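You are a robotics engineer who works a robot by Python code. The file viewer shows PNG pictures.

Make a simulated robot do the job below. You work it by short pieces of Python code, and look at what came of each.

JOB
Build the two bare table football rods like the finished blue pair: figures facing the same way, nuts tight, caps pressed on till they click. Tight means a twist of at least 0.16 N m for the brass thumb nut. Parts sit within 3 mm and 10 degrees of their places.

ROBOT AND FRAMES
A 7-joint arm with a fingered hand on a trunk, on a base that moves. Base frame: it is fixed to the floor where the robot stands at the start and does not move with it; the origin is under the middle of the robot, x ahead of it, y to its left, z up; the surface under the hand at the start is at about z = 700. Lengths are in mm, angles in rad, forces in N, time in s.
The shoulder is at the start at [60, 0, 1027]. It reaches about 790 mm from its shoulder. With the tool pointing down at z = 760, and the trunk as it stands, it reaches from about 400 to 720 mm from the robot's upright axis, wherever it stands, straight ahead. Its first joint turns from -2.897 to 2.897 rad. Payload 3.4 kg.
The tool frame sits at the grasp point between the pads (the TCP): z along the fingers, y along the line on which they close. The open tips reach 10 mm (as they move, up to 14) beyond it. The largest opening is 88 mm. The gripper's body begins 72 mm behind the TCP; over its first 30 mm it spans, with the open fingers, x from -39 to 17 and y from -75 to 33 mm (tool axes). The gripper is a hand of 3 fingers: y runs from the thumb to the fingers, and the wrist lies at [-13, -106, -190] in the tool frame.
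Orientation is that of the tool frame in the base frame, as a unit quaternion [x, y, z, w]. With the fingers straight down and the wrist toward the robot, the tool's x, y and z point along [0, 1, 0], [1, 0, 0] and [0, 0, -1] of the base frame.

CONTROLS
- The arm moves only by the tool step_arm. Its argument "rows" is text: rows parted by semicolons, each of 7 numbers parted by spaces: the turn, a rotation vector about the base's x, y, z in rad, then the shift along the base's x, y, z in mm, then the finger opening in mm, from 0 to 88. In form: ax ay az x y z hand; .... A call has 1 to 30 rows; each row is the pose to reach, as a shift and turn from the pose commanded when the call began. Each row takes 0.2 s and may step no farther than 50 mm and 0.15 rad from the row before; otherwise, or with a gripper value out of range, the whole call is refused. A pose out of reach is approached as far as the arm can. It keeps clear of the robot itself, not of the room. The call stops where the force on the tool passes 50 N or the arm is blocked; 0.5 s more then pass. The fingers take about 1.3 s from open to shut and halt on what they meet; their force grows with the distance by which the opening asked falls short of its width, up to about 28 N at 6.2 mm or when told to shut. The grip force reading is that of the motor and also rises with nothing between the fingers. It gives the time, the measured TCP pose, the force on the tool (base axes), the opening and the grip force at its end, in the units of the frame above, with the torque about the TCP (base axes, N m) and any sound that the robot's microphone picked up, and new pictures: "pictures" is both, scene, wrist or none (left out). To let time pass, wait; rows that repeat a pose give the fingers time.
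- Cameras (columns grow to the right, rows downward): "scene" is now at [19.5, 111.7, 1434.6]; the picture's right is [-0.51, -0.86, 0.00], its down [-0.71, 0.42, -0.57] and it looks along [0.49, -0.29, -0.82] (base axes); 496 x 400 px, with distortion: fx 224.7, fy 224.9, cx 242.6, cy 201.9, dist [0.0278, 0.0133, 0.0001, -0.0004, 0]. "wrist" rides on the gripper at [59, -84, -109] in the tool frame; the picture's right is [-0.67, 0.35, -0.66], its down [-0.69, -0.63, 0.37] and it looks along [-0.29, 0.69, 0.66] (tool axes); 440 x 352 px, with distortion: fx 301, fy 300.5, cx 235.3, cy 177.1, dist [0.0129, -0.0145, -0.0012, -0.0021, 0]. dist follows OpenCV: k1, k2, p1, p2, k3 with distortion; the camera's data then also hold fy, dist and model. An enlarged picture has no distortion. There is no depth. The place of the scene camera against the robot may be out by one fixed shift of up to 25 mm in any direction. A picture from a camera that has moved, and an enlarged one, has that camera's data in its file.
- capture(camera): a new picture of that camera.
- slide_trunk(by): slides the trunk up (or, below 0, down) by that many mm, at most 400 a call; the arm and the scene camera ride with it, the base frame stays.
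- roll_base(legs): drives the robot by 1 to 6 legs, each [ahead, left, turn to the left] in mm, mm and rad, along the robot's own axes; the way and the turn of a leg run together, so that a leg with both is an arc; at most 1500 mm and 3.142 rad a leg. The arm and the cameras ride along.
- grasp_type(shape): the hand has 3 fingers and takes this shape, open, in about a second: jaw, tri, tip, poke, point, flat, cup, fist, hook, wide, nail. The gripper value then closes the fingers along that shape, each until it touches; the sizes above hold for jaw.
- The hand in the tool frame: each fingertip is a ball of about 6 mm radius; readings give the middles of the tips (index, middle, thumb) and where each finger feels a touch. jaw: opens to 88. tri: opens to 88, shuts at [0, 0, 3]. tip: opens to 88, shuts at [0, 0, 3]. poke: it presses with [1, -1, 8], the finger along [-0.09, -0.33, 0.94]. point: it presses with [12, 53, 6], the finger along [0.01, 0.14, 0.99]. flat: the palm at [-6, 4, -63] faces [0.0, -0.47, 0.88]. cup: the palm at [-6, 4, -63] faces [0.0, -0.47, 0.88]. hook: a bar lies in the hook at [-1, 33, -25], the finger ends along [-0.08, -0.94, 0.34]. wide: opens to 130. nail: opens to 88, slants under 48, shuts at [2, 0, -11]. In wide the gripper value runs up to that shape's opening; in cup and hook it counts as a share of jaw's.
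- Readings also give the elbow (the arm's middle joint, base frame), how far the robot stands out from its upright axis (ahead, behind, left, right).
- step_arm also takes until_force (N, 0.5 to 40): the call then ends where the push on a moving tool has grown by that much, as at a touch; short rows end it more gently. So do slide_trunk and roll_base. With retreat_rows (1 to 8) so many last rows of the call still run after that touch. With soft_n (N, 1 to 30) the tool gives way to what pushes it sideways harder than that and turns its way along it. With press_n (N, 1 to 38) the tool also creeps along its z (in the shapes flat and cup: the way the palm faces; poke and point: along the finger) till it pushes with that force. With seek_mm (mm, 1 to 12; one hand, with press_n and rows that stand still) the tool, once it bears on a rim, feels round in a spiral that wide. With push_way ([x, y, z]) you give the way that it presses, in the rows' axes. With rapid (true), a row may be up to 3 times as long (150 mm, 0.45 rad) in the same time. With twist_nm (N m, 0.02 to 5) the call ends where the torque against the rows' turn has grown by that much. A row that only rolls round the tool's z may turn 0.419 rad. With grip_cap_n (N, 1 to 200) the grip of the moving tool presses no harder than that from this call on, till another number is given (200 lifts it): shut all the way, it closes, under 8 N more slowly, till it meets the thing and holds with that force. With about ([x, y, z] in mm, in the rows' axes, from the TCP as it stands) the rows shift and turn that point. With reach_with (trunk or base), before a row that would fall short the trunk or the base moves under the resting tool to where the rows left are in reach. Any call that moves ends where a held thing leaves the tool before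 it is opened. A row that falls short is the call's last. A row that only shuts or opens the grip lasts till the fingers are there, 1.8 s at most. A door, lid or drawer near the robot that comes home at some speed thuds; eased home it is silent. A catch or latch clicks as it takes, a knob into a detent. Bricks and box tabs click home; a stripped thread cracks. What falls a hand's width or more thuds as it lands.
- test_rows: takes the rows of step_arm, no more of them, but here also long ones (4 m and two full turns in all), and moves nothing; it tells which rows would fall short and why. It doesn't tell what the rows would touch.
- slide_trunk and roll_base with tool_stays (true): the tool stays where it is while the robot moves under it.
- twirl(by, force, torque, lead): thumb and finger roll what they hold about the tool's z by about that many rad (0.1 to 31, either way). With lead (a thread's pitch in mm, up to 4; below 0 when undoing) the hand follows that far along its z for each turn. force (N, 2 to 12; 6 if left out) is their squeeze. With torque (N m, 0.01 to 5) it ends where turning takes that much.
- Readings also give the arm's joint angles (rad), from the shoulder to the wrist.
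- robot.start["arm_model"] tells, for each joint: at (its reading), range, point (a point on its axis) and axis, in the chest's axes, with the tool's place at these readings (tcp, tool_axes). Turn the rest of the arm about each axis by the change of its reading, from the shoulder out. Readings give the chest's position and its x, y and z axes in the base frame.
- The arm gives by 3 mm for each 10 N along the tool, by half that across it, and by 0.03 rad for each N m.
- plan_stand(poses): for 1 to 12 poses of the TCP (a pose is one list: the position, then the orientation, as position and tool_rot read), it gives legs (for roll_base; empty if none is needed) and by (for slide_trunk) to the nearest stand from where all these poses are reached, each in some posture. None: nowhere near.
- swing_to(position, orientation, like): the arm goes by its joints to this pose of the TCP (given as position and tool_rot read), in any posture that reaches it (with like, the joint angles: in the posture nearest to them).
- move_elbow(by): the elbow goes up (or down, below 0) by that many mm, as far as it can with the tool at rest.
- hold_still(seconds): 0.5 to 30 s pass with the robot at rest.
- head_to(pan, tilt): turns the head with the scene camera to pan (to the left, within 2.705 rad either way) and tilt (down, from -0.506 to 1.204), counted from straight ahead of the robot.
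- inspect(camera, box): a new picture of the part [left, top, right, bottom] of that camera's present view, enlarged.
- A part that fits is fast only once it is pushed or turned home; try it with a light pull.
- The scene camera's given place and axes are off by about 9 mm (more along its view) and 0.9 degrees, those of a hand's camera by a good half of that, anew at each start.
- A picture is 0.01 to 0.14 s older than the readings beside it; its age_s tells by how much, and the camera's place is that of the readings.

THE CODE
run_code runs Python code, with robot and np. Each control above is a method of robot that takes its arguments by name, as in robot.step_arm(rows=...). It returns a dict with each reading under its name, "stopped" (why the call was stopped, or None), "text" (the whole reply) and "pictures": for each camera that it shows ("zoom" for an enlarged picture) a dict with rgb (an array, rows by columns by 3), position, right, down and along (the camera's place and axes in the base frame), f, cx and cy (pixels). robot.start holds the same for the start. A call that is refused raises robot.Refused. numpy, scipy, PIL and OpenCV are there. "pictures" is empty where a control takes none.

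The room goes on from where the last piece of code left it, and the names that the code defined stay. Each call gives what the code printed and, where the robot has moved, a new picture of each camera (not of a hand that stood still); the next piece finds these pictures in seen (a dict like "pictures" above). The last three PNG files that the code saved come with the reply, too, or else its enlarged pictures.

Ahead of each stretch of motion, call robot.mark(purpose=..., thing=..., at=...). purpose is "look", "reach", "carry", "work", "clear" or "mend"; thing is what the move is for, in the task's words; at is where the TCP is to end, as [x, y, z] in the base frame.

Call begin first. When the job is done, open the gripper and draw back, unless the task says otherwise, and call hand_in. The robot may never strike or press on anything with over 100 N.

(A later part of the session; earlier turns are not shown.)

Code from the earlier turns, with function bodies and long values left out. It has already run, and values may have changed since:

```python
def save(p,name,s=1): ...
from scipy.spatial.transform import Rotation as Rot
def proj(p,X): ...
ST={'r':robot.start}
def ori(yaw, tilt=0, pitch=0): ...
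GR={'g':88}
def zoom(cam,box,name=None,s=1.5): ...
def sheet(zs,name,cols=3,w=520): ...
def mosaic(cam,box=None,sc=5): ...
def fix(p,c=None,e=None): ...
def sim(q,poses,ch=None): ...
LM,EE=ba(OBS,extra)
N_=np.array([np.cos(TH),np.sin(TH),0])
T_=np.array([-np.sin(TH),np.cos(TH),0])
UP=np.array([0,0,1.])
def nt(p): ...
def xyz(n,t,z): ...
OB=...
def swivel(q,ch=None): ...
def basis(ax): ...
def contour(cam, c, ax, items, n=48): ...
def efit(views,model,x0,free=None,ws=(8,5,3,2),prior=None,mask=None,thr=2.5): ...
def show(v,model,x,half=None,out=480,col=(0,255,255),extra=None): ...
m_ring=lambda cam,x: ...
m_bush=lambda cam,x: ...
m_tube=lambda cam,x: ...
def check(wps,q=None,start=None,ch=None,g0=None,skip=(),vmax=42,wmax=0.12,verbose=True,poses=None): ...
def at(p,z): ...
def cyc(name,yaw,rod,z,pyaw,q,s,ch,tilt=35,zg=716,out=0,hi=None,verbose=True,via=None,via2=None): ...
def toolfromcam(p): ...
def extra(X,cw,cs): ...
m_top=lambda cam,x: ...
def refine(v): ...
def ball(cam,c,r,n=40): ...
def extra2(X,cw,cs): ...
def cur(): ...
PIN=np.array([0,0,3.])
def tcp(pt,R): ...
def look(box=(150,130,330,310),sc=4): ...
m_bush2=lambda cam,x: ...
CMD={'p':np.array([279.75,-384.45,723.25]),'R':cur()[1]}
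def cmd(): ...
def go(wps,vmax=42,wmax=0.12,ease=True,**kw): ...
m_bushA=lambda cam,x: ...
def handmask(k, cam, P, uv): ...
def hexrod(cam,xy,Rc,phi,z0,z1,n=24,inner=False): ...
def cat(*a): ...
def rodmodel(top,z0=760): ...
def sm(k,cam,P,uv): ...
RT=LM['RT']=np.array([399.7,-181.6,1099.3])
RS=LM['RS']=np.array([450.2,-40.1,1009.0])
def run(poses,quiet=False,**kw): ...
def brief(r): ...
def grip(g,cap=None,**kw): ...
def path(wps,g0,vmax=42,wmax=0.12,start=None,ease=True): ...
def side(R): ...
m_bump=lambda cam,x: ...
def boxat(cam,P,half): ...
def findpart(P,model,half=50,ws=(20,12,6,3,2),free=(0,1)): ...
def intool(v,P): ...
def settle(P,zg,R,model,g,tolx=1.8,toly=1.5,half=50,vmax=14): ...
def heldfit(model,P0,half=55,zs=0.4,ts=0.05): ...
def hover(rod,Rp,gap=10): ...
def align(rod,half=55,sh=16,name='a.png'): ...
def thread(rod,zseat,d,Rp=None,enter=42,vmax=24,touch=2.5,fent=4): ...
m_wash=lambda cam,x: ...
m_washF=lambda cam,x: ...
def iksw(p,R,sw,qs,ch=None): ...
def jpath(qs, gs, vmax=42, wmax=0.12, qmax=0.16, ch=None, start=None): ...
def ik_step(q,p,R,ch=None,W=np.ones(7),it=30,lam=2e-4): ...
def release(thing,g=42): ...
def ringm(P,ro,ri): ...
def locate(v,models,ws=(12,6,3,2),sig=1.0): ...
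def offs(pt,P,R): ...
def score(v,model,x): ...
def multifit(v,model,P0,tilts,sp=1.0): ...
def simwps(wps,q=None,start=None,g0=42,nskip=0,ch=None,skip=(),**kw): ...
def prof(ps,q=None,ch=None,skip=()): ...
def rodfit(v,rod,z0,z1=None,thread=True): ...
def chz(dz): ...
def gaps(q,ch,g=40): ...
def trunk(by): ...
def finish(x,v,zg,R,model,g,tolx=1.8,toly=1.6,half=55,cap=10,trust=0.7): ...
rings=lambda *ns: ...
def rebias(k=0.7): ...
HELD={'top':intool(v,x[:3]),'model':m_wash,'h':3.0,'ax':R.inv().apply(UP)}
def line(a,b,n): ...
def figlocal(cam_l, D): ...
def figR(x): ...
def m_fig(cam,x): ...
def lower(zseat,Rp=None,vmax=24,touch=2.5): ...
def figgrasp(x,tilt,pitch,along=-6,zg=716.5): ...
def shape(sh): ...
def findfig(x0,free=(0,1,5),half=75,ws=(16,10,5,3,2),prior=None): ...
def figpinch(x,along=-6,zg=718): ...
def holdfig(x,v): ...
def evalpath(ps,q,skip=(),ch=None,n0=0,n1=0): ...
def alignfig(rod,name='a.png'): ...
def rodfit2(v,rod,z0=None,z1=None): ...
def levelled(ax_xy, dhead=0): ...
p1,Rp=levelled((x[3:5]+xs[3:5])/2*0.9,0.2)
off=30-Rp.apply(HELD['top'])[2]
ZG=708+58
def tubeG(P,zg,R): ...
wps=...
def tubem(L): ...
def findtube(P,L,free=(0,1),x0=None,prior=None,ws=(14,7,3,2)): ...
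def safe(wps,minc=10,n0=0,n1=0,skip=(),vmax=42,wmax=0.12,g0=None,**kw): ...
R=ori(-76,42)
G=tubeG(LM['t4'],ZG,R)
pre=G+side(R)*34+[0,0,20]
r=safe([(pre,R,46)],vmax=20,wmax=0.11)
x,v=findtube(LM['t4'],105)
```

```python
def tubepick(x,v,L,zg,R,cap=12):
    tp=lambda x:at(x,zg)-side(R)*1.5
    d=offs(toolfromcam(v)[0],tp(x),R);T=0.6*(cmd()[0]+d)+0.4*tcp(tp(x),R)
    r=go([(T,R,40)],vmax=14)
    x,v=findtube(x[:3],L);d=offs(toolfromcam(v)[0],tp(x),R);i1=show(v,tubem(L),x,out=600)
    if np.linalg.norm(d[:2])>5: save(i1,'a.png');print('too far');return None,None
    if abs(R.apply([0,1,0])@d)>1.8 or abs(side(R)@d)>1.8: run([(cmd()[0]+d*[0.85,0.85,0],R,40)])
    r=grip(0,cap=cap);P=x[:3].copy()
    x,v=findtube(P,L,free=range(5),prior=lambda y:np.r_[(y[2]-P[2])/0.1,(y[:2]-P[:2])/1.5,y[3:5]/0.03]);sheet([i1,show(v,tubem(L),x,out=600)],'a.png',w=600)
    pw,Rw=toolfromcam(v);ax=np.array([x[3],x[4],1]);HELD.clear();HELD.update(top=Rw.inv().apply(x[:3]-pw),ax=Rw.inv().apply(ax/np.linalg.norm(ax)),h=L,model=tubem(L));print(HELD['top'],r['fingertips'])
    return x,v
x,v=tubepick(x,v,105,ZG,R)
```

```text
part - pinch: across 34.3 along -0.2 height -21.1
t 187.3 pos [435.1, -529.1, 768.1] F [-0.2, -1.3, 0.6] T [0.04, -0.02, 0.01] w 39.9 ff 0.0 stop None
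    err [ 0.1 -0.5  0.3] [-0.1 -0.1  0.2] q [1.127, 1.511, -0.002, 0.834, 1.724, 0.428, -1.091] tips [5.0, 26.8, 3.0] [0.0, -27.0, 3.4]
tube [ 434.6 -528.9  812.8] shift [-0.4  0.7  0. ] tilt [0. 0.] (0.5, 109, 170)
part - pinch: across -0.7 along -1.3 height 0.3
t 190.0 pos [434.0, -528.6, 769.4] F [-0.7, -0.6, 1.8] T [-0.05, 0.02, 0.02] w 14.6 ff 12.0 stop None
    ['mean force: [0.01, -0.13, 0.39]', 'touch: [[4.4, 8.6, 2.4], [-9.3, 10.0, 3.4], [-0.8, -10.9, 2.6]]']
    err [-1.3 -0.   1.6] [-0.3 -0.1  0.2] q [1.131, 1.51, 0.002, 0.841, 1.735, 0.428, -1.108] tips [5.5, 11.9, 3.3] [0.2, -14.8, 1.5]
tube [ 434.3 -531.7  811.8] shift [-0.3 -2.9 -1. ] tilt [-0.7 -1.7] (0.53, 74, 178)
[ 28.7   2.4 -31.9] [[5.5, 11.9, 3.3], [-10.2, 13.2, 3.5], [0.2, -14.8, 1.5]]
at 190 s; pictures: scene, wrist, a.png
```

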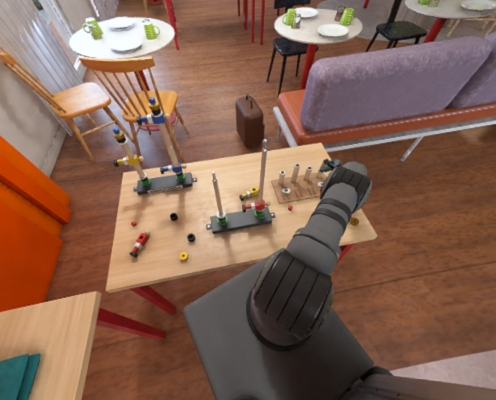

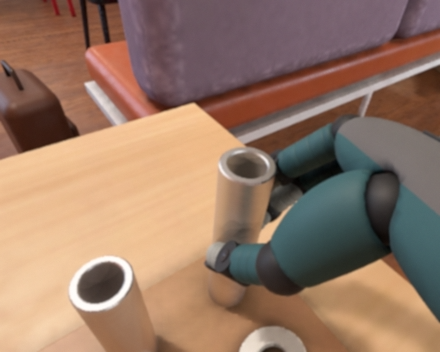

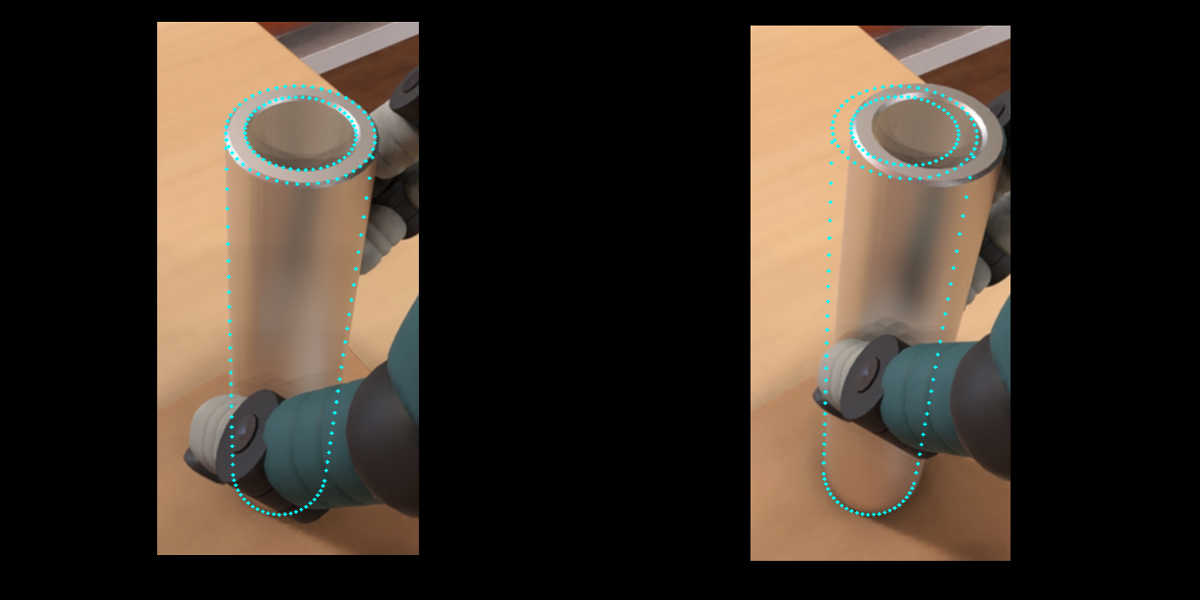

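```python
def heldtube(L,hg,name='a.png',save_=True):
    # hg: height of the pinch over the tube's bottom
    cam=fix(dict(ST['r']['pictures']['wrist'],cam='wrist'));pw,Rw=toolfromcam(cam);c=pw+Rw.apply(PIN)+side(Rw)*1.5
    u=proj(cam,[c+[0,0,L-hg],c-[0,0,hg]]);v=mosaic('wrist',(u[:,0].min()-65,u[:,1].min()-50,u[:,0].max()+65,u[:,1].max()+40),3);out=[];mod=tubem(L);yv=Rw.apply([0,1,0])
    for a in (-4,0,4,8,12):
        for b in (-3,0,3):
            ax=UP+np.tan(np.radians(a))*side(Rw)+np.tan(np.radians(b))*yv;ax/=np.linalg.norm(ax)
            def pr(y):
                A=np.array([y[3],y[4],1]);A/=np.linalg.norm(A);return (y[:3]-A*(L-hg)-c)/0.8
            y,e=efit([v],mod,[*(c+ax*(L-hg)),ax[0]/ax[2],ax[1]/ax[2]],ws=(14,7,3,2),mask=handmask,prior=pr);out.append((score(v,mod,y),y,e))
    out.sort(key=lambda o:-o[0]);sc,x,e=out[0];ax=np.array([x[3],x[4],1]);ax/=np.linalg.norm(ax)
    HELD.clear();HELD.update(top=Rw.inv().apply(x[:3]-pw),ax=Rw.inv().apply(ax),h=L,model=mod)
    print('tube tilt toward hand %.1f along pinch %.1f'%(np.degrees(ax@side(Rw)),np.degrees(ax@yv)),'pinch offset',x[:3]-ax*(L-hg)-c,e,[round(o[0],2) for o in out[:4]],'top in tool',HELD['top'])
    if save_: save(show(v,mod,x,out=700),name)
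    return x,v
rebias(0.5)
robot.mark(purpose='carry',thing='long spacer tube onto the tall rod',at=[float(v) for v in at(RT,870)])
p=cmd()[0];r=go([(p+[0,0,110],R,0)],vmax=22,pictures='both')
x,v=heldtube(105,58)
```

```text
t 192.1 pos [434.9, -528.5, 877.0] F [0.7, -0.1, 0.1] T [-0.04, 0.0, -0.01] w 14.4 ff 12.5 stop None
    ['touch: [[4.2, 9.2, 1.1], [-9.2, 9.2, 3.7], [-1.0, -11.1, 1.9]]']
    err [ 0.1  0.3 -1.2] [-0.1 -0.1  0.2] q [1.112, 1.143, -0.03, 1.148, 1.627, 0.435, -0.96] tips [5.5, 11.9, 3.3] [0.2, -14.8, 1.5]
tube tilt toward hand 5.2 along pinch 2.1 pinch offset [-2.6 -1.5 -1.4] (0.33, 133, 176) [5.23, 5.2, 3.82, 3.35] top in tool [ 23.8   2.5 -36.6]
at 192 s; pictures: scene, wrist, a.png
```

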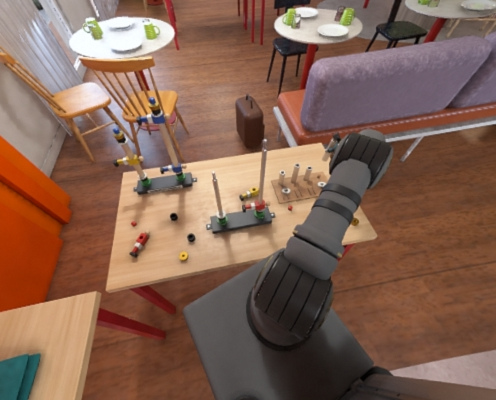

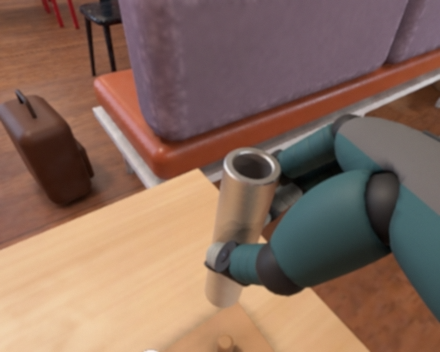

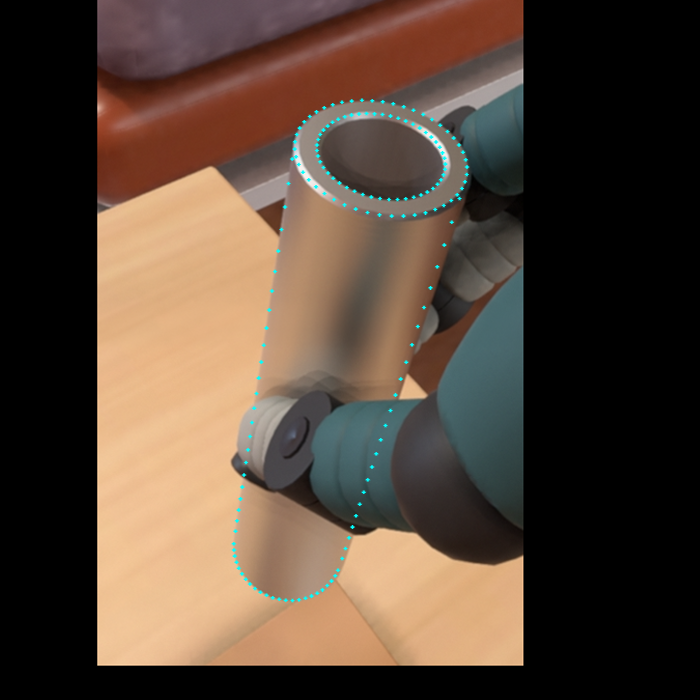

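```python
def upright(R0_):
    a=R0_.apply(HELD['ax']);w=np.cross(a,UP);return Rot.from_rotvec(w/np.linalg.norm(w)*np.arcsin(np.linalg.norm(w)))*R0_
Rp=upright(ori(-10,42));H=hover(RT,Rp,gap=13)
wps=[(xyz(520,-270,1020),ori(-50,44),0),(H+[-5,-55,16],upright(ori(-18,42)),0),(H,Rp,0)]
r=safe(wps,g0=20,pictures='both')
def aligntube(rod,L,hg,name='a.png'):
    x,v=heldtube(L,hg,save_=False);mod=tubem(L);p,Rc=cur();P0=p+Rc.apply(HELD['top']);a=Rc.apply(HELD['ax'])
    cam=fix(dict(robot.capture(camera='scene')['pictures']['scene'],cam='scene'));u=proj(cam,[P0,rod-[0,0,70]]);s=mosaic('scene',(u[:,0].min()-16,u[:,1].min()-12,u[:,0].max()+16,u[:,1].max()+5),6)
    # both views at once, each with its own small shift
    pw=toolfromcam(v)[0];dw=pw-p
    def m2(cam,y):
        z=y[:5].copy()
        if cam['cam']=='wrist': z[:3]+=dw
        else: z[:3]+=y[5:8]
        return mod(cam,z)
    y,e=efit([v,s],m2,[*P0,a[0]/a[2],a[1]/a[2],0,0,0],ws=(10,5,3,2),mask=handmask,prior=lambda y:np.r_[y[5:8]/0.25])
    ax=np.array([y[3],y[4],1]);ax/=np.linalg.norm(ax);HELD['top']=Rc.inv().apply(y[:3]-p);HELD['ax']=Rc.inv().apply(ax)
    ys,mods=rodfit2(s,rod);b=y[:3]-ax*L
    print('both: tilt',np.degrees(y[3:5]),'scene shift',y[5:8],e,'bottom - rod: arm',b-rod,'scene',b+y[5:8]-at(ys,rod[2]))
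    sheet([show(v,m2,y,out=650),show(s,m2,y,out=650,half=L*2.2+60,extra=mods(fix(s),ys)[0])],name,w=650)
    return y,((b-rod)+(b+y[5:8]-at(ys,rod[2])))/2
y,d=aligntube(RT,105,58)
```

```text
plan: rows 15 clear 58.3 margin 0.73 err 0.0 dq 0.11 sw -0 [0.94, 0.03, 0.01, 1.84, 0.95, 1.26, -0.85]
t 196.3 pos [399.0, -179.0, 1173.9] F [0.4, -0.6, -1.1] T [0.01, -0.02, 0.0] w 14.4 ff 12.2 stop None
    ['touch: [[3.9, 8.7, 2.1], [-8.1, 9.3, 3.2], [-2.1, -10.6, 2.1]]']
    err [ 0.  -0.3  0.5] [-0.  -0.3 -0.1] q [0.932, 0.03, 0.002, 1.833, 0.951, 1.264, -0.848] tips [5.6, 11.2, 2.7] [0.2, -14.8, 1.5]
tube tilt toward hand 1.4 along pinch 1.0 pinch offset [ 0.3 -3.4 -0.7] (0.5, 142, 176) [7.09, 7.08, 6.9, 4.26] top in tool [ 22.4   1.7 -37.9]
  rod seen -0.1 to the left (0.26, 60, 65)
both: tilt [-1.8 -1.2] scene shift [0.  1.8 1.5] (0.38, 303, 347) bottom - rod: arm [ 0.4  1.4 16.3] scene [ 0.5  3.3 17.8]
at 196 s; pictures: scene, wrist, a.png
```

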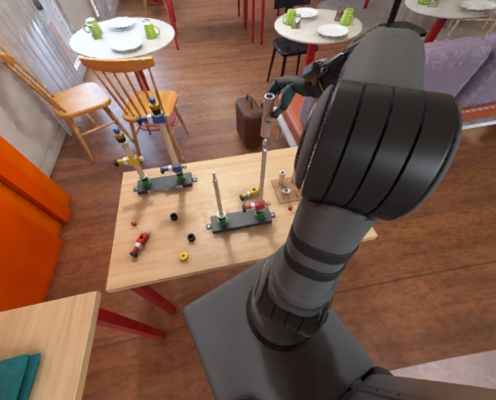

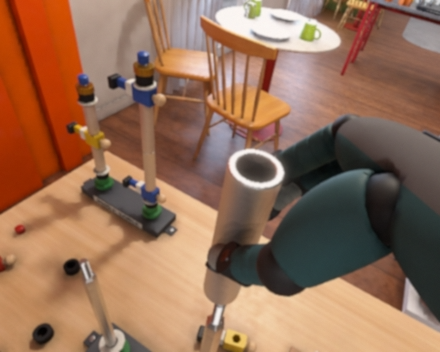

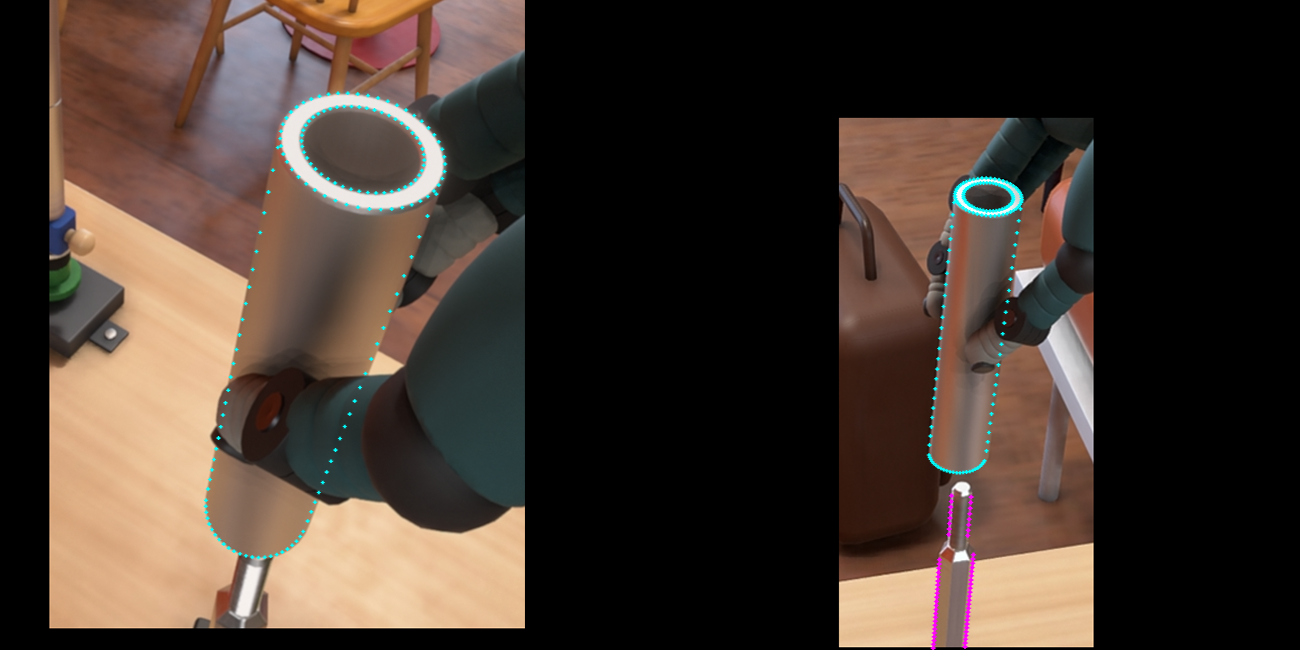

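```python
def enter(rod,p1,Rp,depth,f=5,retry=2):
    off=HELD['h']-Rp.apply(HELD['top'])[2];z1=rod[2]-depth+off
    r=go([(p1+[0,0,-6],Rp,0),(at(p1,z1),Rp,0)],vmax=5,ease=False,until_force=f);print('bottom below tip',rod[2]-(cur()[0][2]-off))
    return r,off
p1,Rp=levelled(y[3:5]*0.9);p1=p1-[d[0],d[1]*0.9,0]
r,off=enter(RT,p1,Rp,90)
sheet([zoom('scene',[235,105,295,175]),zoom('wrist',[150,130,330,340])],'a.png')
```

```text
t 201.4 pos [399.6, -179.2, 1068.8] F [0.6, 0.5, -0.9] T [0.03, 0.01, 0.02] w 14.4 ff 12.2 stop None
    ['touch: [[3.9, 9.1, 1.6], [-8.2, 9.7, 3.0], [-1.3, -10.5, 1.9]]']
    err [-0.3 -0.4  0.6] [-0.2 -0.2 -0.1] q [0.918, 0.162, 0.002, 2.014, 1.03, 1.066, -1.117] tips [5.6, 11.2, 2.7] [0.2, -14.8, 1.5]
bottom below tip 89.43664074676383
at 201 s; pictures: scene, wrist, a.png
```

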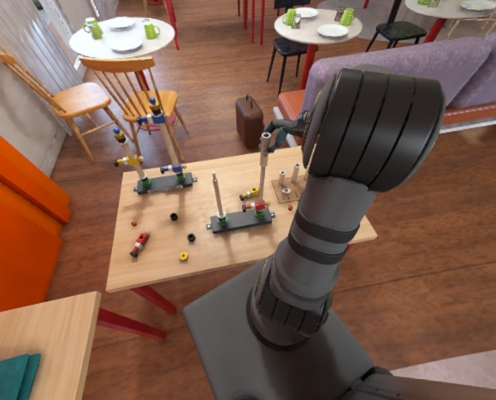

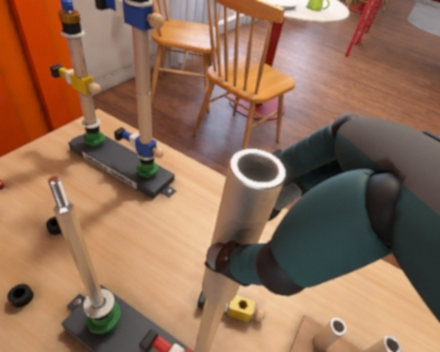

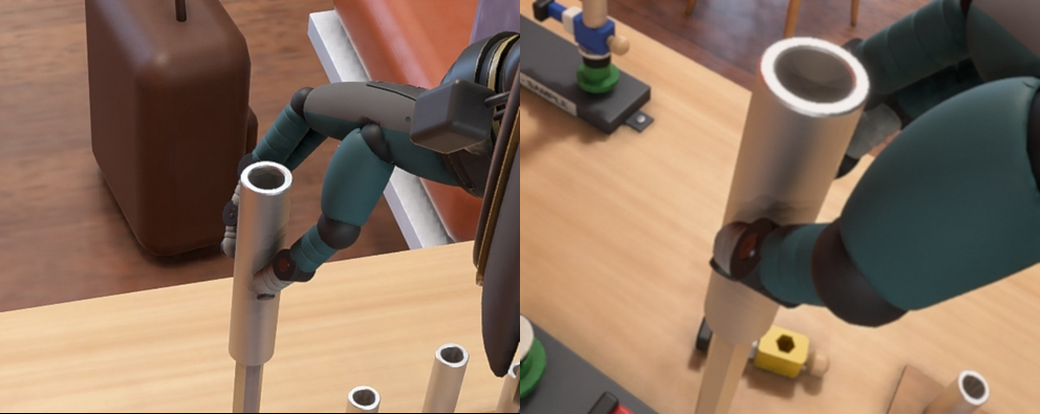

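```python
ok=lower(810.5,touch=3);i0=zoom('scene',[230,150,300,225])
if ok:
    OB.pop('t4');OB['tubeT']=(at(RT,810),at(RT,908),11)
    release('long spacer tube',42);rebias(0.5)
    R=ori(-68,42);G=tubeG(LM['t3'],752,R);pre=G+side(R)*34+[0,0,20]
    robot.mark(purpose='reach',thing='short spacer tube',at=[float(v) for v in G])
    r=safe([(cmd()[0]+side(Rp)*45+[0,0,5],ori(-14,46),44),(xyz(470,-220,850),ori(-42,43),46),(pre+side(R)*22+[0,0,22],ori(-64,42),46),(pre,R,46)],n0=2)
    x,v=findtube(LM['t3'],75);sheet([i0,show(v,tubem(75),x,out=600)],'a.png')
```

```text
t 204.1 pos [401.3, -178.8, 878.3] F [0.0, -0.7, -0.6] T [0.01, -0.01, 0.0] w 14.4 ff 11.9 stop None
    ['touch: [[3.8, 8.1, 2.3], [-7.6, 9.2, 2.9], [-0.6, -11.3, 1.2]]']
    err [1.1 0.8 0.3] [-0.1 -0.1 -0.2] q [0.967, 0.681, 0.056, 2.033, 1.36, 0.841, -1.719] tips [5.6, 11.2, 2.7] [0.2, -14.8, 1.5]
t 205.8 pos [401.0, -179.7, 869.1] F [0.6, 0.9, 0.3] T [0.0, -0.06, -0.01] w 15.1 ff 12.1 stop stopped in row 5: the force on the tool changed by as much as was asked; the commanded pose now lies on the row's line, as far along as the tool got
    ['touch: [[4.6, 7.0, 1.7], [-8.6, 8.9, 3.3], [-0.8, -10.4, 1.8]]']
    err [ 0.7 -0.2  0. ] [-0.2 -0.2 -0.2] q [0.997, 0.71, 0.086, 2.023, 1.36, 0.822, -1.742] tips [5.6, 11.2, 2.7] [0.8, -15.5, 2.2]
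bottom z 810.5059200283732 expected 810.5
plan: rows 14 clear 24.3 margin 0.57 err 0.0 dq 0.17 sw -2 [1.17, 1.37, 0.04, 1.11, 1.79, 0.53, -1.33]
t 210.7 pos [424.8, -483.2, 773.4] F [0.2, -0.9, -0.5] T [0.0, -0.03, 0.0] w 45.6 ff 0.1 stop None
    err [-0.   1.6 -1.1] [-0.1 -0.1  0.1] q [1.176, 1.363, 0.054, 1.122, 1.789, 0.525, -1.351] tips [4.8, 29.1, 3.6] [-0.5, -28.3, 2.9]
tube [ 453.5 -472.   782.8] shift [-2.5  0.4  0. ] tilt [0. 0.] (0.46, 144, 170)
at 211 s; pictures: scene, wrist, a.png
```

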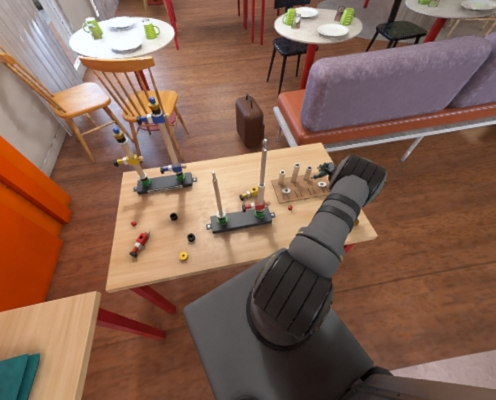

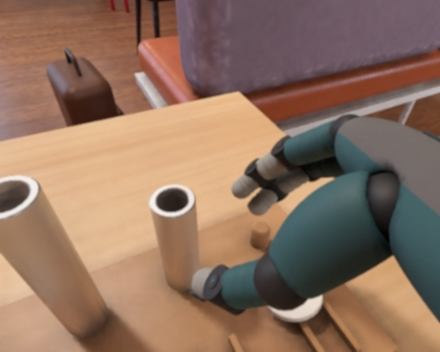

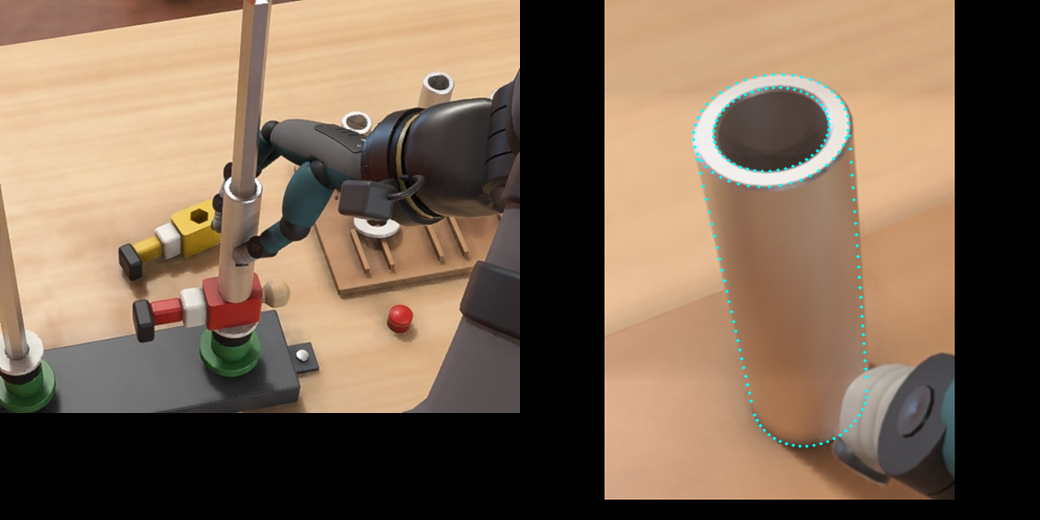

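```python
x,v=tubepick(x,v,75,752,R)
if x is not None:
    x,v=heldtube(75,44);rebias(0.5)
    HELD0=dict(HELD)
    Rs=upright(ori(-17,42));H=hover(RS,Rs,gap=14)
    w2=[(cmd()[0]+[0,0,45],R,0),(xyz(520,-270,850),ori(-58,43),0),(xyz(420,-180,870),ori(-42,44),0),(xyz(352,-70,890),ori(-26,45),0),(xyz(360,40,940),ori(-19,45),0),(xyz(385,72,1030),Rs,0),(H+side(Rs)*22-N_*30+[0,0,16],Rs,0),(H,Rs,0)]
    ps=path(w2,20,vmax=40);q=prof(ps);print(evalpath(ps,np.array(ST['r']['joint angles']),n0=3)[1:]);print([(round(np.linalg.norm((p[0]-RS)[:2])),round(p[0][2]-46-RS[2])) for p in ps[-9:]])
    q=prof(path([(at(H,826),Rs,20)],20,start=(H,Rs)),q,skip=('RS','stackS'))
```

```text
part - pinch: across 32.5 along 0.1 height -18.8
t 212.3 pos [454.2, -472.8, 754.3] F [0.1, 0.2, 0.4] T [-0.02, 0.03, -0.01] w 40.7 ff 0.3 stop None
    err [ 0.2 -0.3 -1.1] [-0.1 -0.1  0. ] q [1.124, 1.449, 0.08, 1.025, 1.822, 0.471, -1.361] tips [4.6, 25.8, 3.3] [0.3, -27.1, 3.2]
tube [ 454.1 -472.8  782.8] shift [ 0.5 -0.8  0. ] tilt [0. 0.] (0.52, 118, 170)
part - pinch: across 0.3 along -0.4 height 0.5
t 214.2 pos [454.3, -472.9, 754.3] F [-0.6, 0.0, 1.6] T [0.02, 0.04, -0.01] w 14.8 ff 12.0 stop None
    ['mean force: [-0.1, -0.18, 0.11]', 'touch: [[3.6, 9.6, 2.7], [-8.5, 9.8, 4.2], [-1.7, -11.7, 0.8]]']
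    err [ 0.3 -0.4 -1.1] [-0.1 -0.1  0. ] q [1.124, 1.45, 0.08, 1.025, 1.824, 0.471, -1.361] tips [6.5, 12.0, 3.8] [-0.3, -13.8, 1.6]
tube [ 455.1 -473.9  781.3] shift [ 1.  -1.1 -1.5] tilt [ 0.5 -0.8] (0.54, 72, 178)
[ 19.4   0.9 -20. ] [[6.5, 12.0, 3.8], [-9.8, 13.9, 1.6], [-0.3, -13.8, 1.6]]
tube tilt toward hand 2.2 along pinch 1.6 pinch offset [-1.4 -2.1 -1.2] (0.34, 123, 176) [5.86, 5.86, 5.85, 5.85] top in tool [ 16.2   2.3 -22.4]
-3t3/32 -3t3/40 26t3/40 55t2/32 75t2/32 100t2/32 129t2/40 112fig1/48 96fig1/32 78tubeT/32 67tubeT/32 63tubeT/30 57RT/28 50RT/25 41RT/33 39RT/33 40RT/33 43RT/24 58RT/24 59RS/40 50RS/40 47RS/40
  q [0.95, -0.08, 0.45, 2.32, 1.37, 0.71, -0.99] sw 2
(39.6, np.float64(0.0), np.float64(0.010081747559670505), np.float64(0.19931305490205542))
[(128, -134), (102, -110), (86, -75), (73, -40), (58, -4), (42, 29), (16, 26), (4, 18), (2, 15)]
52RT/23 43RT/21 37RT/21 37RT/21 37RT/21 37RT/21 37RT/21 35tubeT/21 35tubeT/21
  q [0.81, 0.84, 0.3, 2.23, 2.18, 0.69, -2.29] sw -15
at 214 s; pictures: scene, wrist, a.png
```

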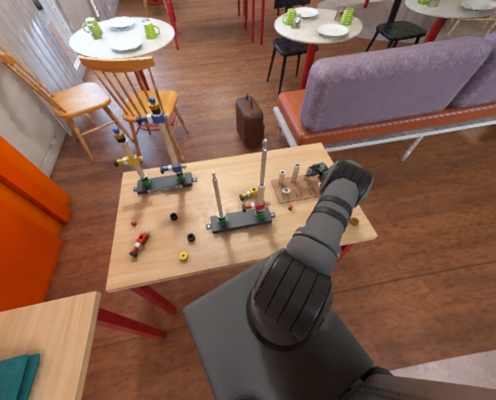

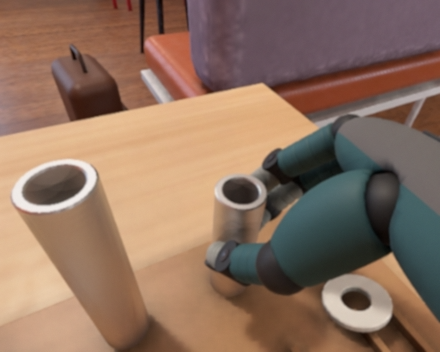

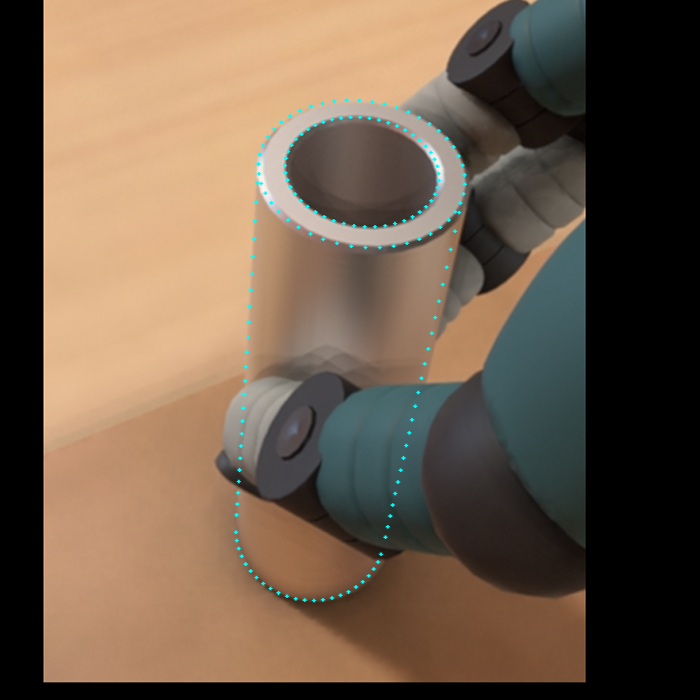

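```python
OB.pop('t3');q0=np.array(ST['r']['joint angles'])
def trace(ps,q):
    for i,(qq,e) in enumerate(sim(q,ps)): print(i,nt(ps[i][0]).round(),qq.round(2).tolist(),'%.0f'%swivel(qq))
trace(ps[6:],sim(q0,ps[:6])[-1][0])
cands=[]
for zc,yc in ((940,-15),(980,-15),(1020,-20),(900,-5),(960,-5)):
    w2=[(cmd()[0]+[0,0,45],R,0),(xyz(520,-265,860),ori(-52,43),0),(xyz(425,-170,zc-30),ori(yc-14,44),0),(xyz(358,-60,zc),ori(yc,45),0),(xyz(362,45,max(zc+20,980)),ori(-17,45),0),(H+side(Rs)*32-N_*42+[0,0,2],Rs,0),(H+side(Rs)*12-N_*16+[0,0,12],Rs,0),(H,Rs,0)]
    ps=path(w2,20,vmax=40);q,c,mm,me,dq=evalpath(ps,q0,n0=3);q2,c2,mm2,_,_=evalpath(path([(at(H,826),Rs,20)],20,start=(H,Rs)),q,skip=('RS','stackS'))
    print(zc,yc,len(ps),c,'%.2f %.1f %.2f'%(mm,me,dq),q.round(2).tolist(),q2.round(2).tolist(),c2);cands.append(w2)
```

```text
0 [ 448. -212.  865.] [1.29, 0.85, 0.03, 1.84, 1.59, 0.84, -1.57] -1
1 [ 423. -184.  869.] [1.3, 0.79, 0.03, 1.96, 1.56, 0.88, -1.64] -1
2 [ 400. -154.  875.] [1.3, 0.73, 0.02, 2.06, 1.52, 0.92, -1.7] -1
3 [ 379. -122.  879.] [1.3, 0.68, 0.03, 2.17, 1.48, 0.94, -1.76] -1
4 [360. -90. 885.] [1.29, 0.62, 0.03, 2.27, 1.45, 0.96, -1.81] -1
5 [348. -55. 894.] [1.27, 0.55, 0.06, 2.37, 1.44, 0.95, -1.84] -2
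6 [347. -18. 906.] [1.23, 0.47, 0.11, 2.46, 1.5, 0.92, -1.86] -3
7 [352.  16. 921.] [1.17, 0.39, 0.17, 2.53, 1.57, 0.88, -1.83] -4
8 [362.  44. 945.] [1.11, 0.27, 0.24, 2.55, 1.58, 0.86, -1.72] -4
9 [371.  57. 980.] [1.07, 0.09, 0.28, 2.57, 1.55, 0.83, -1.55] -1
10 [ 380.   67. 1015.] [1.04, -0.06, 0.32, 2.54, 1.47, 0.83, -1.35] 1
11 [ 391.   77. 1051.] [1.01, -0.17, 0.34, 2.49, 1.38, 0.84, -1.15] 3
12 [ 404.   88. 1084.] [1.0, -0.23, 0.37, 2.4, 1.31, 0.86, -0.97] 5
13 [ 424.  104. 1081.] [0.97, -0.15, 0.42, 2.35, 1.33, 0.78, -0.96] 4
14 [ 434.  111. 1073.] [0.95, -0.1, 0.45, 2.33, 1.36, 0.73, -0.98] 3
15 [ 436.  113. 1070.] [0.95, -0.08, 0.45, 2.32, 1.37, 0.71, -0.99] 2
940 -15 21 38.7 0.02 0.0 0.19 [0.89, -0.08, 0.4, 2.32, 1.36, 0.71, -0.99] [0.77, 0.84, 0.26, 2.23, 2.18, 0.71, -2.27] 35.1
980 -15 21 38.8 0.03 0.0 0.18 [0.87, -0.08, 0.38, 2.32, 1.36, 0.71, -0.99] [0.75, 0.83, 0.25, 2.23, 2.18, 0.72, -2.26] 35.1
1020 -20 21 40.5 0.04 0.0 0.14 [0.87, -0.08, 0.38, 2.32, 1.36, 0.71, -0.99] [0.75, 0.83, 0.25, 2.23, 2.18, 0.72, -2.26] 35.1
900 -5 23 38.7 0.02 0.0 0.19 [0.87, -0.08, 0.38, 2.32, 1.36, 0.71, -0.99] [0.76, 0.83, 0.26, 2.23, 2.18, 0.72, -2.27] 35.1
960 -5 22 38.6 0.02 0.0 0.19 [0.85, -0.08, 0.36, 2.32, 1.36, 0.7, -0.99] [0.74, 0.83, 0.24, 2.23, 2.18, 0.73, -2.26] 35.1
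at 214 s; pictures: none, as the robot has not moved
```

```python
w2=[(cmd()[0]+[0,0,45],R,0),(xyz(520,-265,850),ori(-55,43),0),(xyz(425,-170,860),ori(-35,44),0),(xyz(362,-60,865),ori(-20,45),0),(xyz(380,40,885),ori(-15,45),0),(xyz(415,66,960),Rs,0),(H+side(Rs)*42-N_*18+[0,0,0],Rs,0),(H+side(Rs)*20-N_*8+[0,0,14],Rs,0),(H,Rs,0)]
ps=path(w2,20,vmax=40);prof(ps);print([(round(np.linalg.norm((p[0]-RS)[:2])),round(p[0][2]-46-RS[2])) for p in ps[-9:]])
robot.mark(purpose='carry',thing='short spacer tube onto the short rod',at=[float(v) for v in at(RS,826)])
r=safe(w2,g0=20,vmax=40,minc=20,pictures='both')
y,d=aligntube(RS,75,44)
```

```text
34t2/48 39t2/48 41t2/48 54t2/32 74t2/32 101t2/32 118fig1/48 93fig1/32 73fig1/32 59tubeT/32 52tubeT/31 41tubeT/28 29tubeT/34 17RT/33 15RT/24 16RT/24 16RT/24 17RT/24 37RT/24 57RT/23 51RS/40 47RS/40
  q [0.93, -0.08, 0.44, 2.32, 1.37, 0.71, -0.99] sw 2
[(86, -165), (64, -133), (51, -96), (48, -57), (47, -17), (39, 21), (14, 28), (3, 19), (2, 15)]
plan: rows 22 clear 15.6 margin 0.14 err 0.0 dq 0.22 sw 2 [0.93, -0.08, 0.44, 2.32, 1.37, 0.71, -0.99]
33t2/48 33t2/48 39t2/48 53t2/32 69t2/32 92t2/32 115fig1/48 94fig1/48 72fig1/32 53tubeT/32 43tubeT/31 31tubeT/28 25tubeT/35 17RT/33 15RT/24 16RT/24 16RT/24 17RT/24 37RT/24 57RT/23 53RS/40 49RS/40
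  q [0.93, -0.08, 0.44, 2.32, 1.37, 0.71, -0.99] sw 2
Traceback (most recent call last):
  File "code89", line 5, in <module>
    r=safe(w2,g0=20,vmax=40,minc=20,pictures='both')
  File "code81", line 6, in safe
    if c<minc or me>2 or mm<0.08: prof(pg,skip=skip);raise RuntimeError('route not run')
                                                     ^^^^^^^^^^^^^^^^^^^^^^^^^^^^^^^^^^^
RuntimeError: route not run
at 214 s; pictures: none, as the robot has not moved
```

```python
w2[4]=(xyz(374,42,885),ori(-17,45),0);w2[5]=(xyz(406,72,960),Rs,0);w2[6]=(H+side(Rs)*38-N_*26,Rs,0)
r=safe(w2,g0=20,vmax=38,minc=20,pictures='both')
y,d=aligntube(RS,75,44)
```

```text
plan: rows 23 clear 21.1 margin 0.10 err 0.0 dq 0.22 sw 2 [0.95, -0.08, 0.46, 2.32, 1.37, 0.71, -0.99]
t 219.3 pos [449.7, -37.6, 1070.6] F [0.3, 1.3, -1.0] T [0.03, 0.02, -0.03] w 15.3 ff 11.8 stop None
    ['touch: [[4.5, 8.7, 2.5], [-7.6, 10.4, 2.8], [0.0, -10.6, 2.2]]']
    err [0.3 0.3 0.1] [-0.1 -0.2 -0. ] q [0.902, -0.082, 0.408, 2.32, 1.361, 0.712, -0.988] tips [6.2, 11.4, 3.2] [1.0, -13.5, 1.8]
tube tilt toward hand 3.5 along pinch 1.6 pinch offset [ 0.3 -3.2 -0.7] (0.43, 130, 176) [7.41, 7.4, 7.39, 6.8] top in tool [ 14.1   2.  -24.5]
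  rod seen 0.0 to the left (0.24, 62, 65)
both: tilt [-1.3 -3.3] scene shift [-0.   1.3  1. ] (0.25, 290, 347) bottom - rod: arm [-0.7  3.  17.2] scene [-0.8  4.3 18.2]
at 219 s; pictures: scene, wrist, a.png
```

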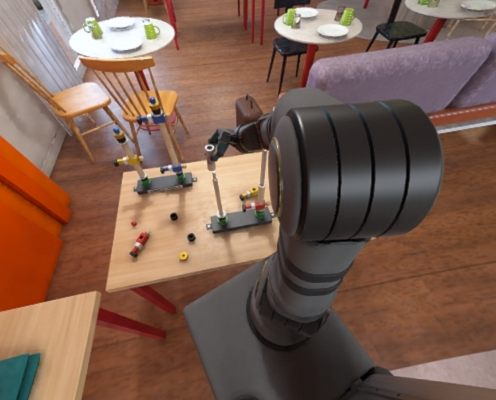

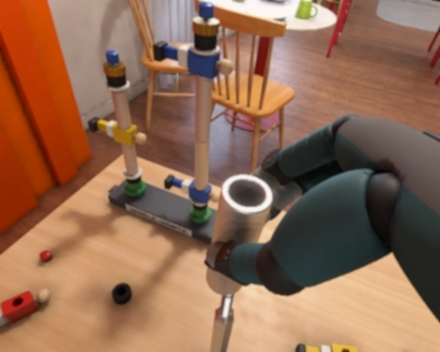

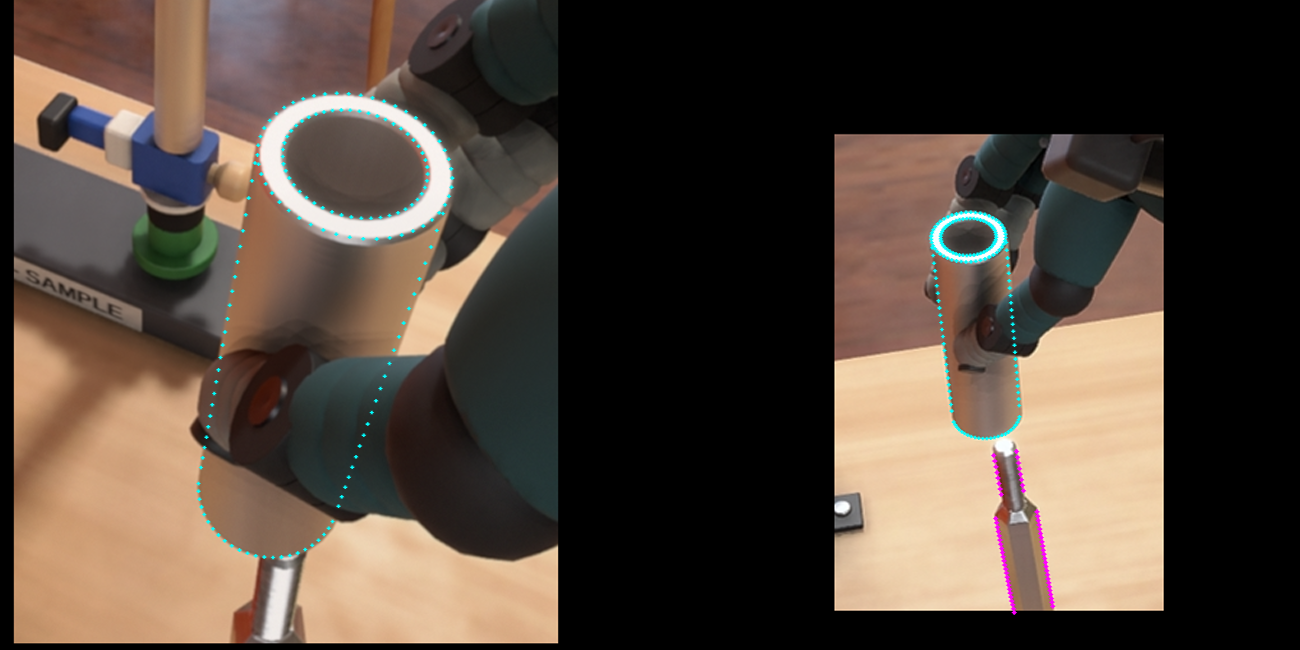

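```python
p1,Rs=levelled(y[3:5]*0.9);p1=p1-[d[0],d[1]*0.95,0]
r,off=enter(RS,p1,Rs,70)
ok=False
if not r['stopped'] and np.linalg.norm(r['force'])<4: ok=lower(780,touch=3)
sheet([zoom('scene',[190,170,260,230]),zoom('wrist',[150,150,330,330])],'a.png')
```

```text
t 223.5 pos [450.3, -37.9, 982.2] F [0.2, 0.3, 0.6] T [0.01, 0.0, -0.03] w 14.0 ff 11.8 stop None
    ['touch: [[2.4, 8.2, 2.2], [-8.1, 10.2, 2.6], [-0.5, -11.2, 1.9]]']
    err [-0.1  1.  -0.7] [-0.2 -0.1  0.1] q [0.866, 0.178, 0.414, 2.377, 1.689, 0.55, -1.491] tips [5.7, 10.9, 2.9] [-0.2, -15.5, 2.9]
bottom below tip 70.71464150665088
t 225.8 pos [450.6, -37.8, 831.9] F [1.6, 1.5, 0.6] T [0.0, 0.02, 0.0] w 14.0 ff 11.7 stop None
    ['touch: [[2.4, 8.7, 1.6], [-8.3, 10.5, 3.6], [-1.0, -11.0, 2.4]]']
    err [-0.7  1.3 -0.3] [-0.2 -0.1 -0. ] q [0.775, 0.782, 0.297, 2.255, 2.238, 0.649, -2.318] tips [5.7, 10.9, 2.9] [0.1, -13.1, 3.2]
t 227.4 pos [449.9, -37.9, 825.1] F [0.6, 0.8, 1.6] T [-0.04, -0.01, 0.03] w 14.1 ff 11.5 stop stopped in row 5: the force on the tool changed by as much as was asked; the commanded pose now lies on the row's line, as far along as the tool got
    ['touch: [[2.9, 9.1, 2.6], [-8.1, 10.6, 2.8], [-1.4, -11.5, 1.5]]']
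    err [-0.7  1.1  0. ] [-0.2 -0.1  0. ] q [0.764, 0.808, 0.284, 2.243, 2.248, 0.661, -2.334] tips [5.7, 10.9, 2.9] [0.1, -13.1, 3.2]
bottom z 781.4502461213727 expected 780
at 227 s; pictures: scene, wrist, a.png
```

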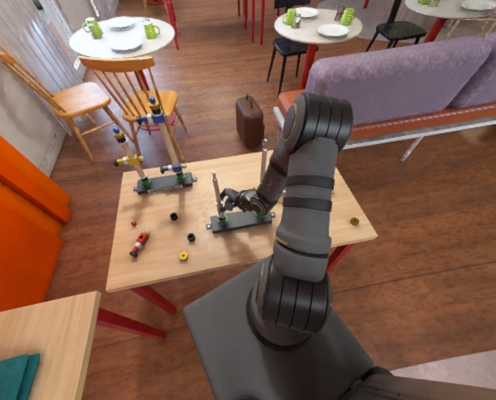

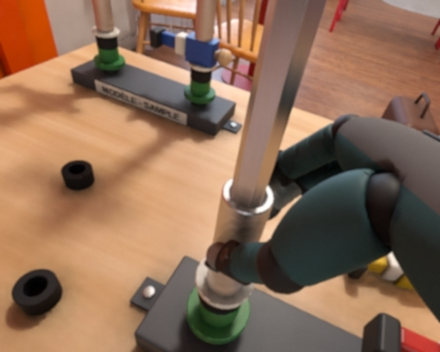

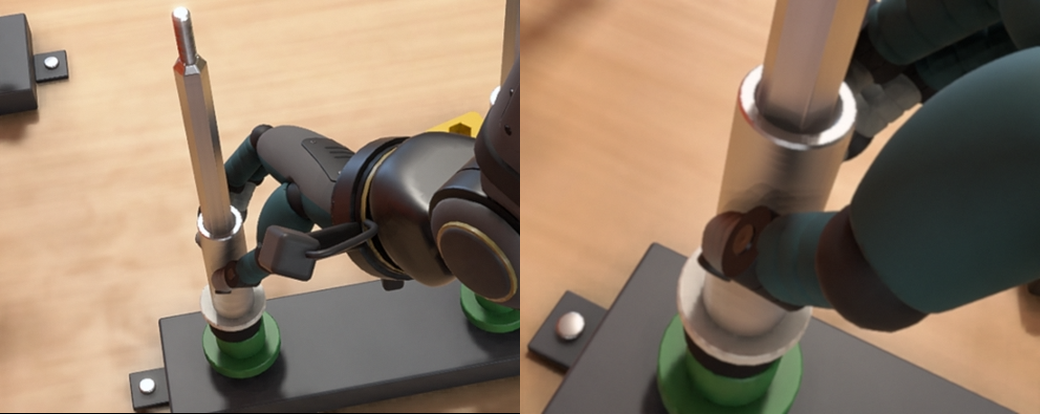

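```python
OB['tubeS']=(at(RS,785),at(RS,848),11)
release('short spacer tube',40);rebias(0.5)
R=ori(-55,42);G=tubeG(LM['t2'],ZG,R);pre=G+side(R)*34+[0,0,20]
wps=[(cmd()[0]+side(Rs)*23+[0,0,22],ori(-20,46),40),(xyz(385,72,862),ori(-22,44),40),(xyz(352,0,862),ori(-22,43),40),(xyz(360,-95,860),ori(-28,42),42),(xyz(450,-220,840),ori(-42,42),46),(pre+side(R)*22+[0,0,18],ori(-53,42),46),(pre,R,46)]
prof(path(wps,40,vmax=38))
robot.mark(purpose='reach',thing='second long spacer tube',at=[float(v) for v in G])
r=safe(wps,n0=1,vmax=38,minc=6)
x,v=findtube(LM['t2'],105);save(show(v,tubem(105),x,out=600),'a.png')
```

```text
8tubeS/48 11tubeS/48 10tubeS/32 27RS/32 39tubeT/34 30tubeT/36 32tubeT/28 45tubeT/32 61tubeT/32 74fig1/32 93fig1/32 108fig1/48 97t2/32 71t2/32 52t2/32 44t2/32 36t2/32 27t2/32 24t2/32
  q [1.11, 1.31, 0.01, 1.17, 1.64, 0.66, -1.3] sw -1
plan: rows 19 clear 10.2 margin 0.08 err 0.0 dq 0.18 sw -1 [1.11, 1.31, 0.01, 1.17, 1.64, 0.66, -1.3]
8tubeS/48 11tubeS/48 10tubeS/32 27RS/32 39tubeT/34 30tubeT/36 32tubeT/28 45tubeT/32 61tubeT/32 74fig1/32 93fig1/32 108fig1/48 97t2/32 71t2/32 52t2/32 44t2/32 36t2/32 27t2/32 24t2/32
  q [1.11, 1.31, 0.01, 1.17, 1.64, 0.66, -1.3] sw -1
Traceback (most recent call last):
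  File "code92", line 8, in <module>
    r=safe(wps,n0=1,vmax=38,minc=6)
  File "code81", line 6, in safe
    if c<minc or me>2 or mm<0.08: prof(pg,skip=skip);raise RuntimeError('route not run')
                                                     ^^^^^^^^^^^^^^^^^^^^^^^^^^^^^^^^^^^
RuntimeError: route not run
at 229 s; pictures: scene, wrist
```

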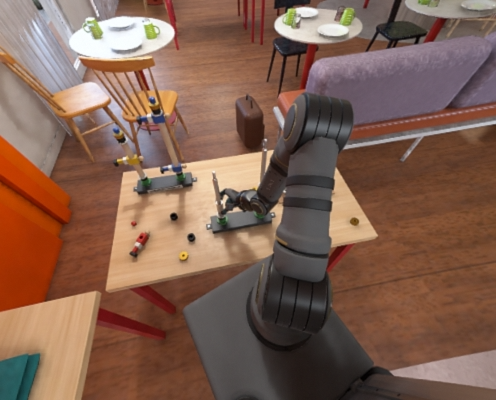

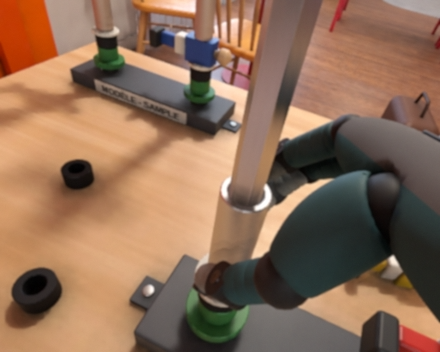

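```python
wps=[(cmd()[0]+side(Rs)*23+[0,0,22],ori(-17,44),40),(xyz(385,72,862),ori(-14,38),40),(xyz(348,0,862),ori(-12,34),40),(xyz(356,-95,860),ori(-20,36),42),(xyz(450,-220,840),ori(-40,42),46),(pre+side(R)*22+[0,0,18],ori(-53,42),46),(pre,R,46)]
r=safe(wps,n0=1,vmax=38,minc=6)
x,v=findtube(LM['t2'],105);save(show(v,tubem(105),x,out=600),'a.png')
```

```text
plan: rows 19 clear 9.5 margin 0.10 err 0.0 dq 0.20 sw -1 [1.12, 1.31, 0.02, 1.17, 1.63, 0.65, -1.3]
t 233.1 pos [447.5, -437.9, 787.4] F [-0.3, -0.5, 0.2] T [-0.03, 0.01, -0.01] w 45.2 ff 0.1 stop None
    err [-1.5 -2.9 -0.7] [-0.4 -0.2  0.1] q [1.124, 1.318, 0.028, 1.159, 1.62, 0.653, -1.3] tips [5.2, 28.5, 4.2] [0.0, -28.9, 2.6]
tube [ 474.3 -416.3  812.8] shift [-2.1 -0.4  0. ] tilt [0. 0.] (0.5, 147, 170)
at 233 s; pictures: scene, wrist, a.png
```

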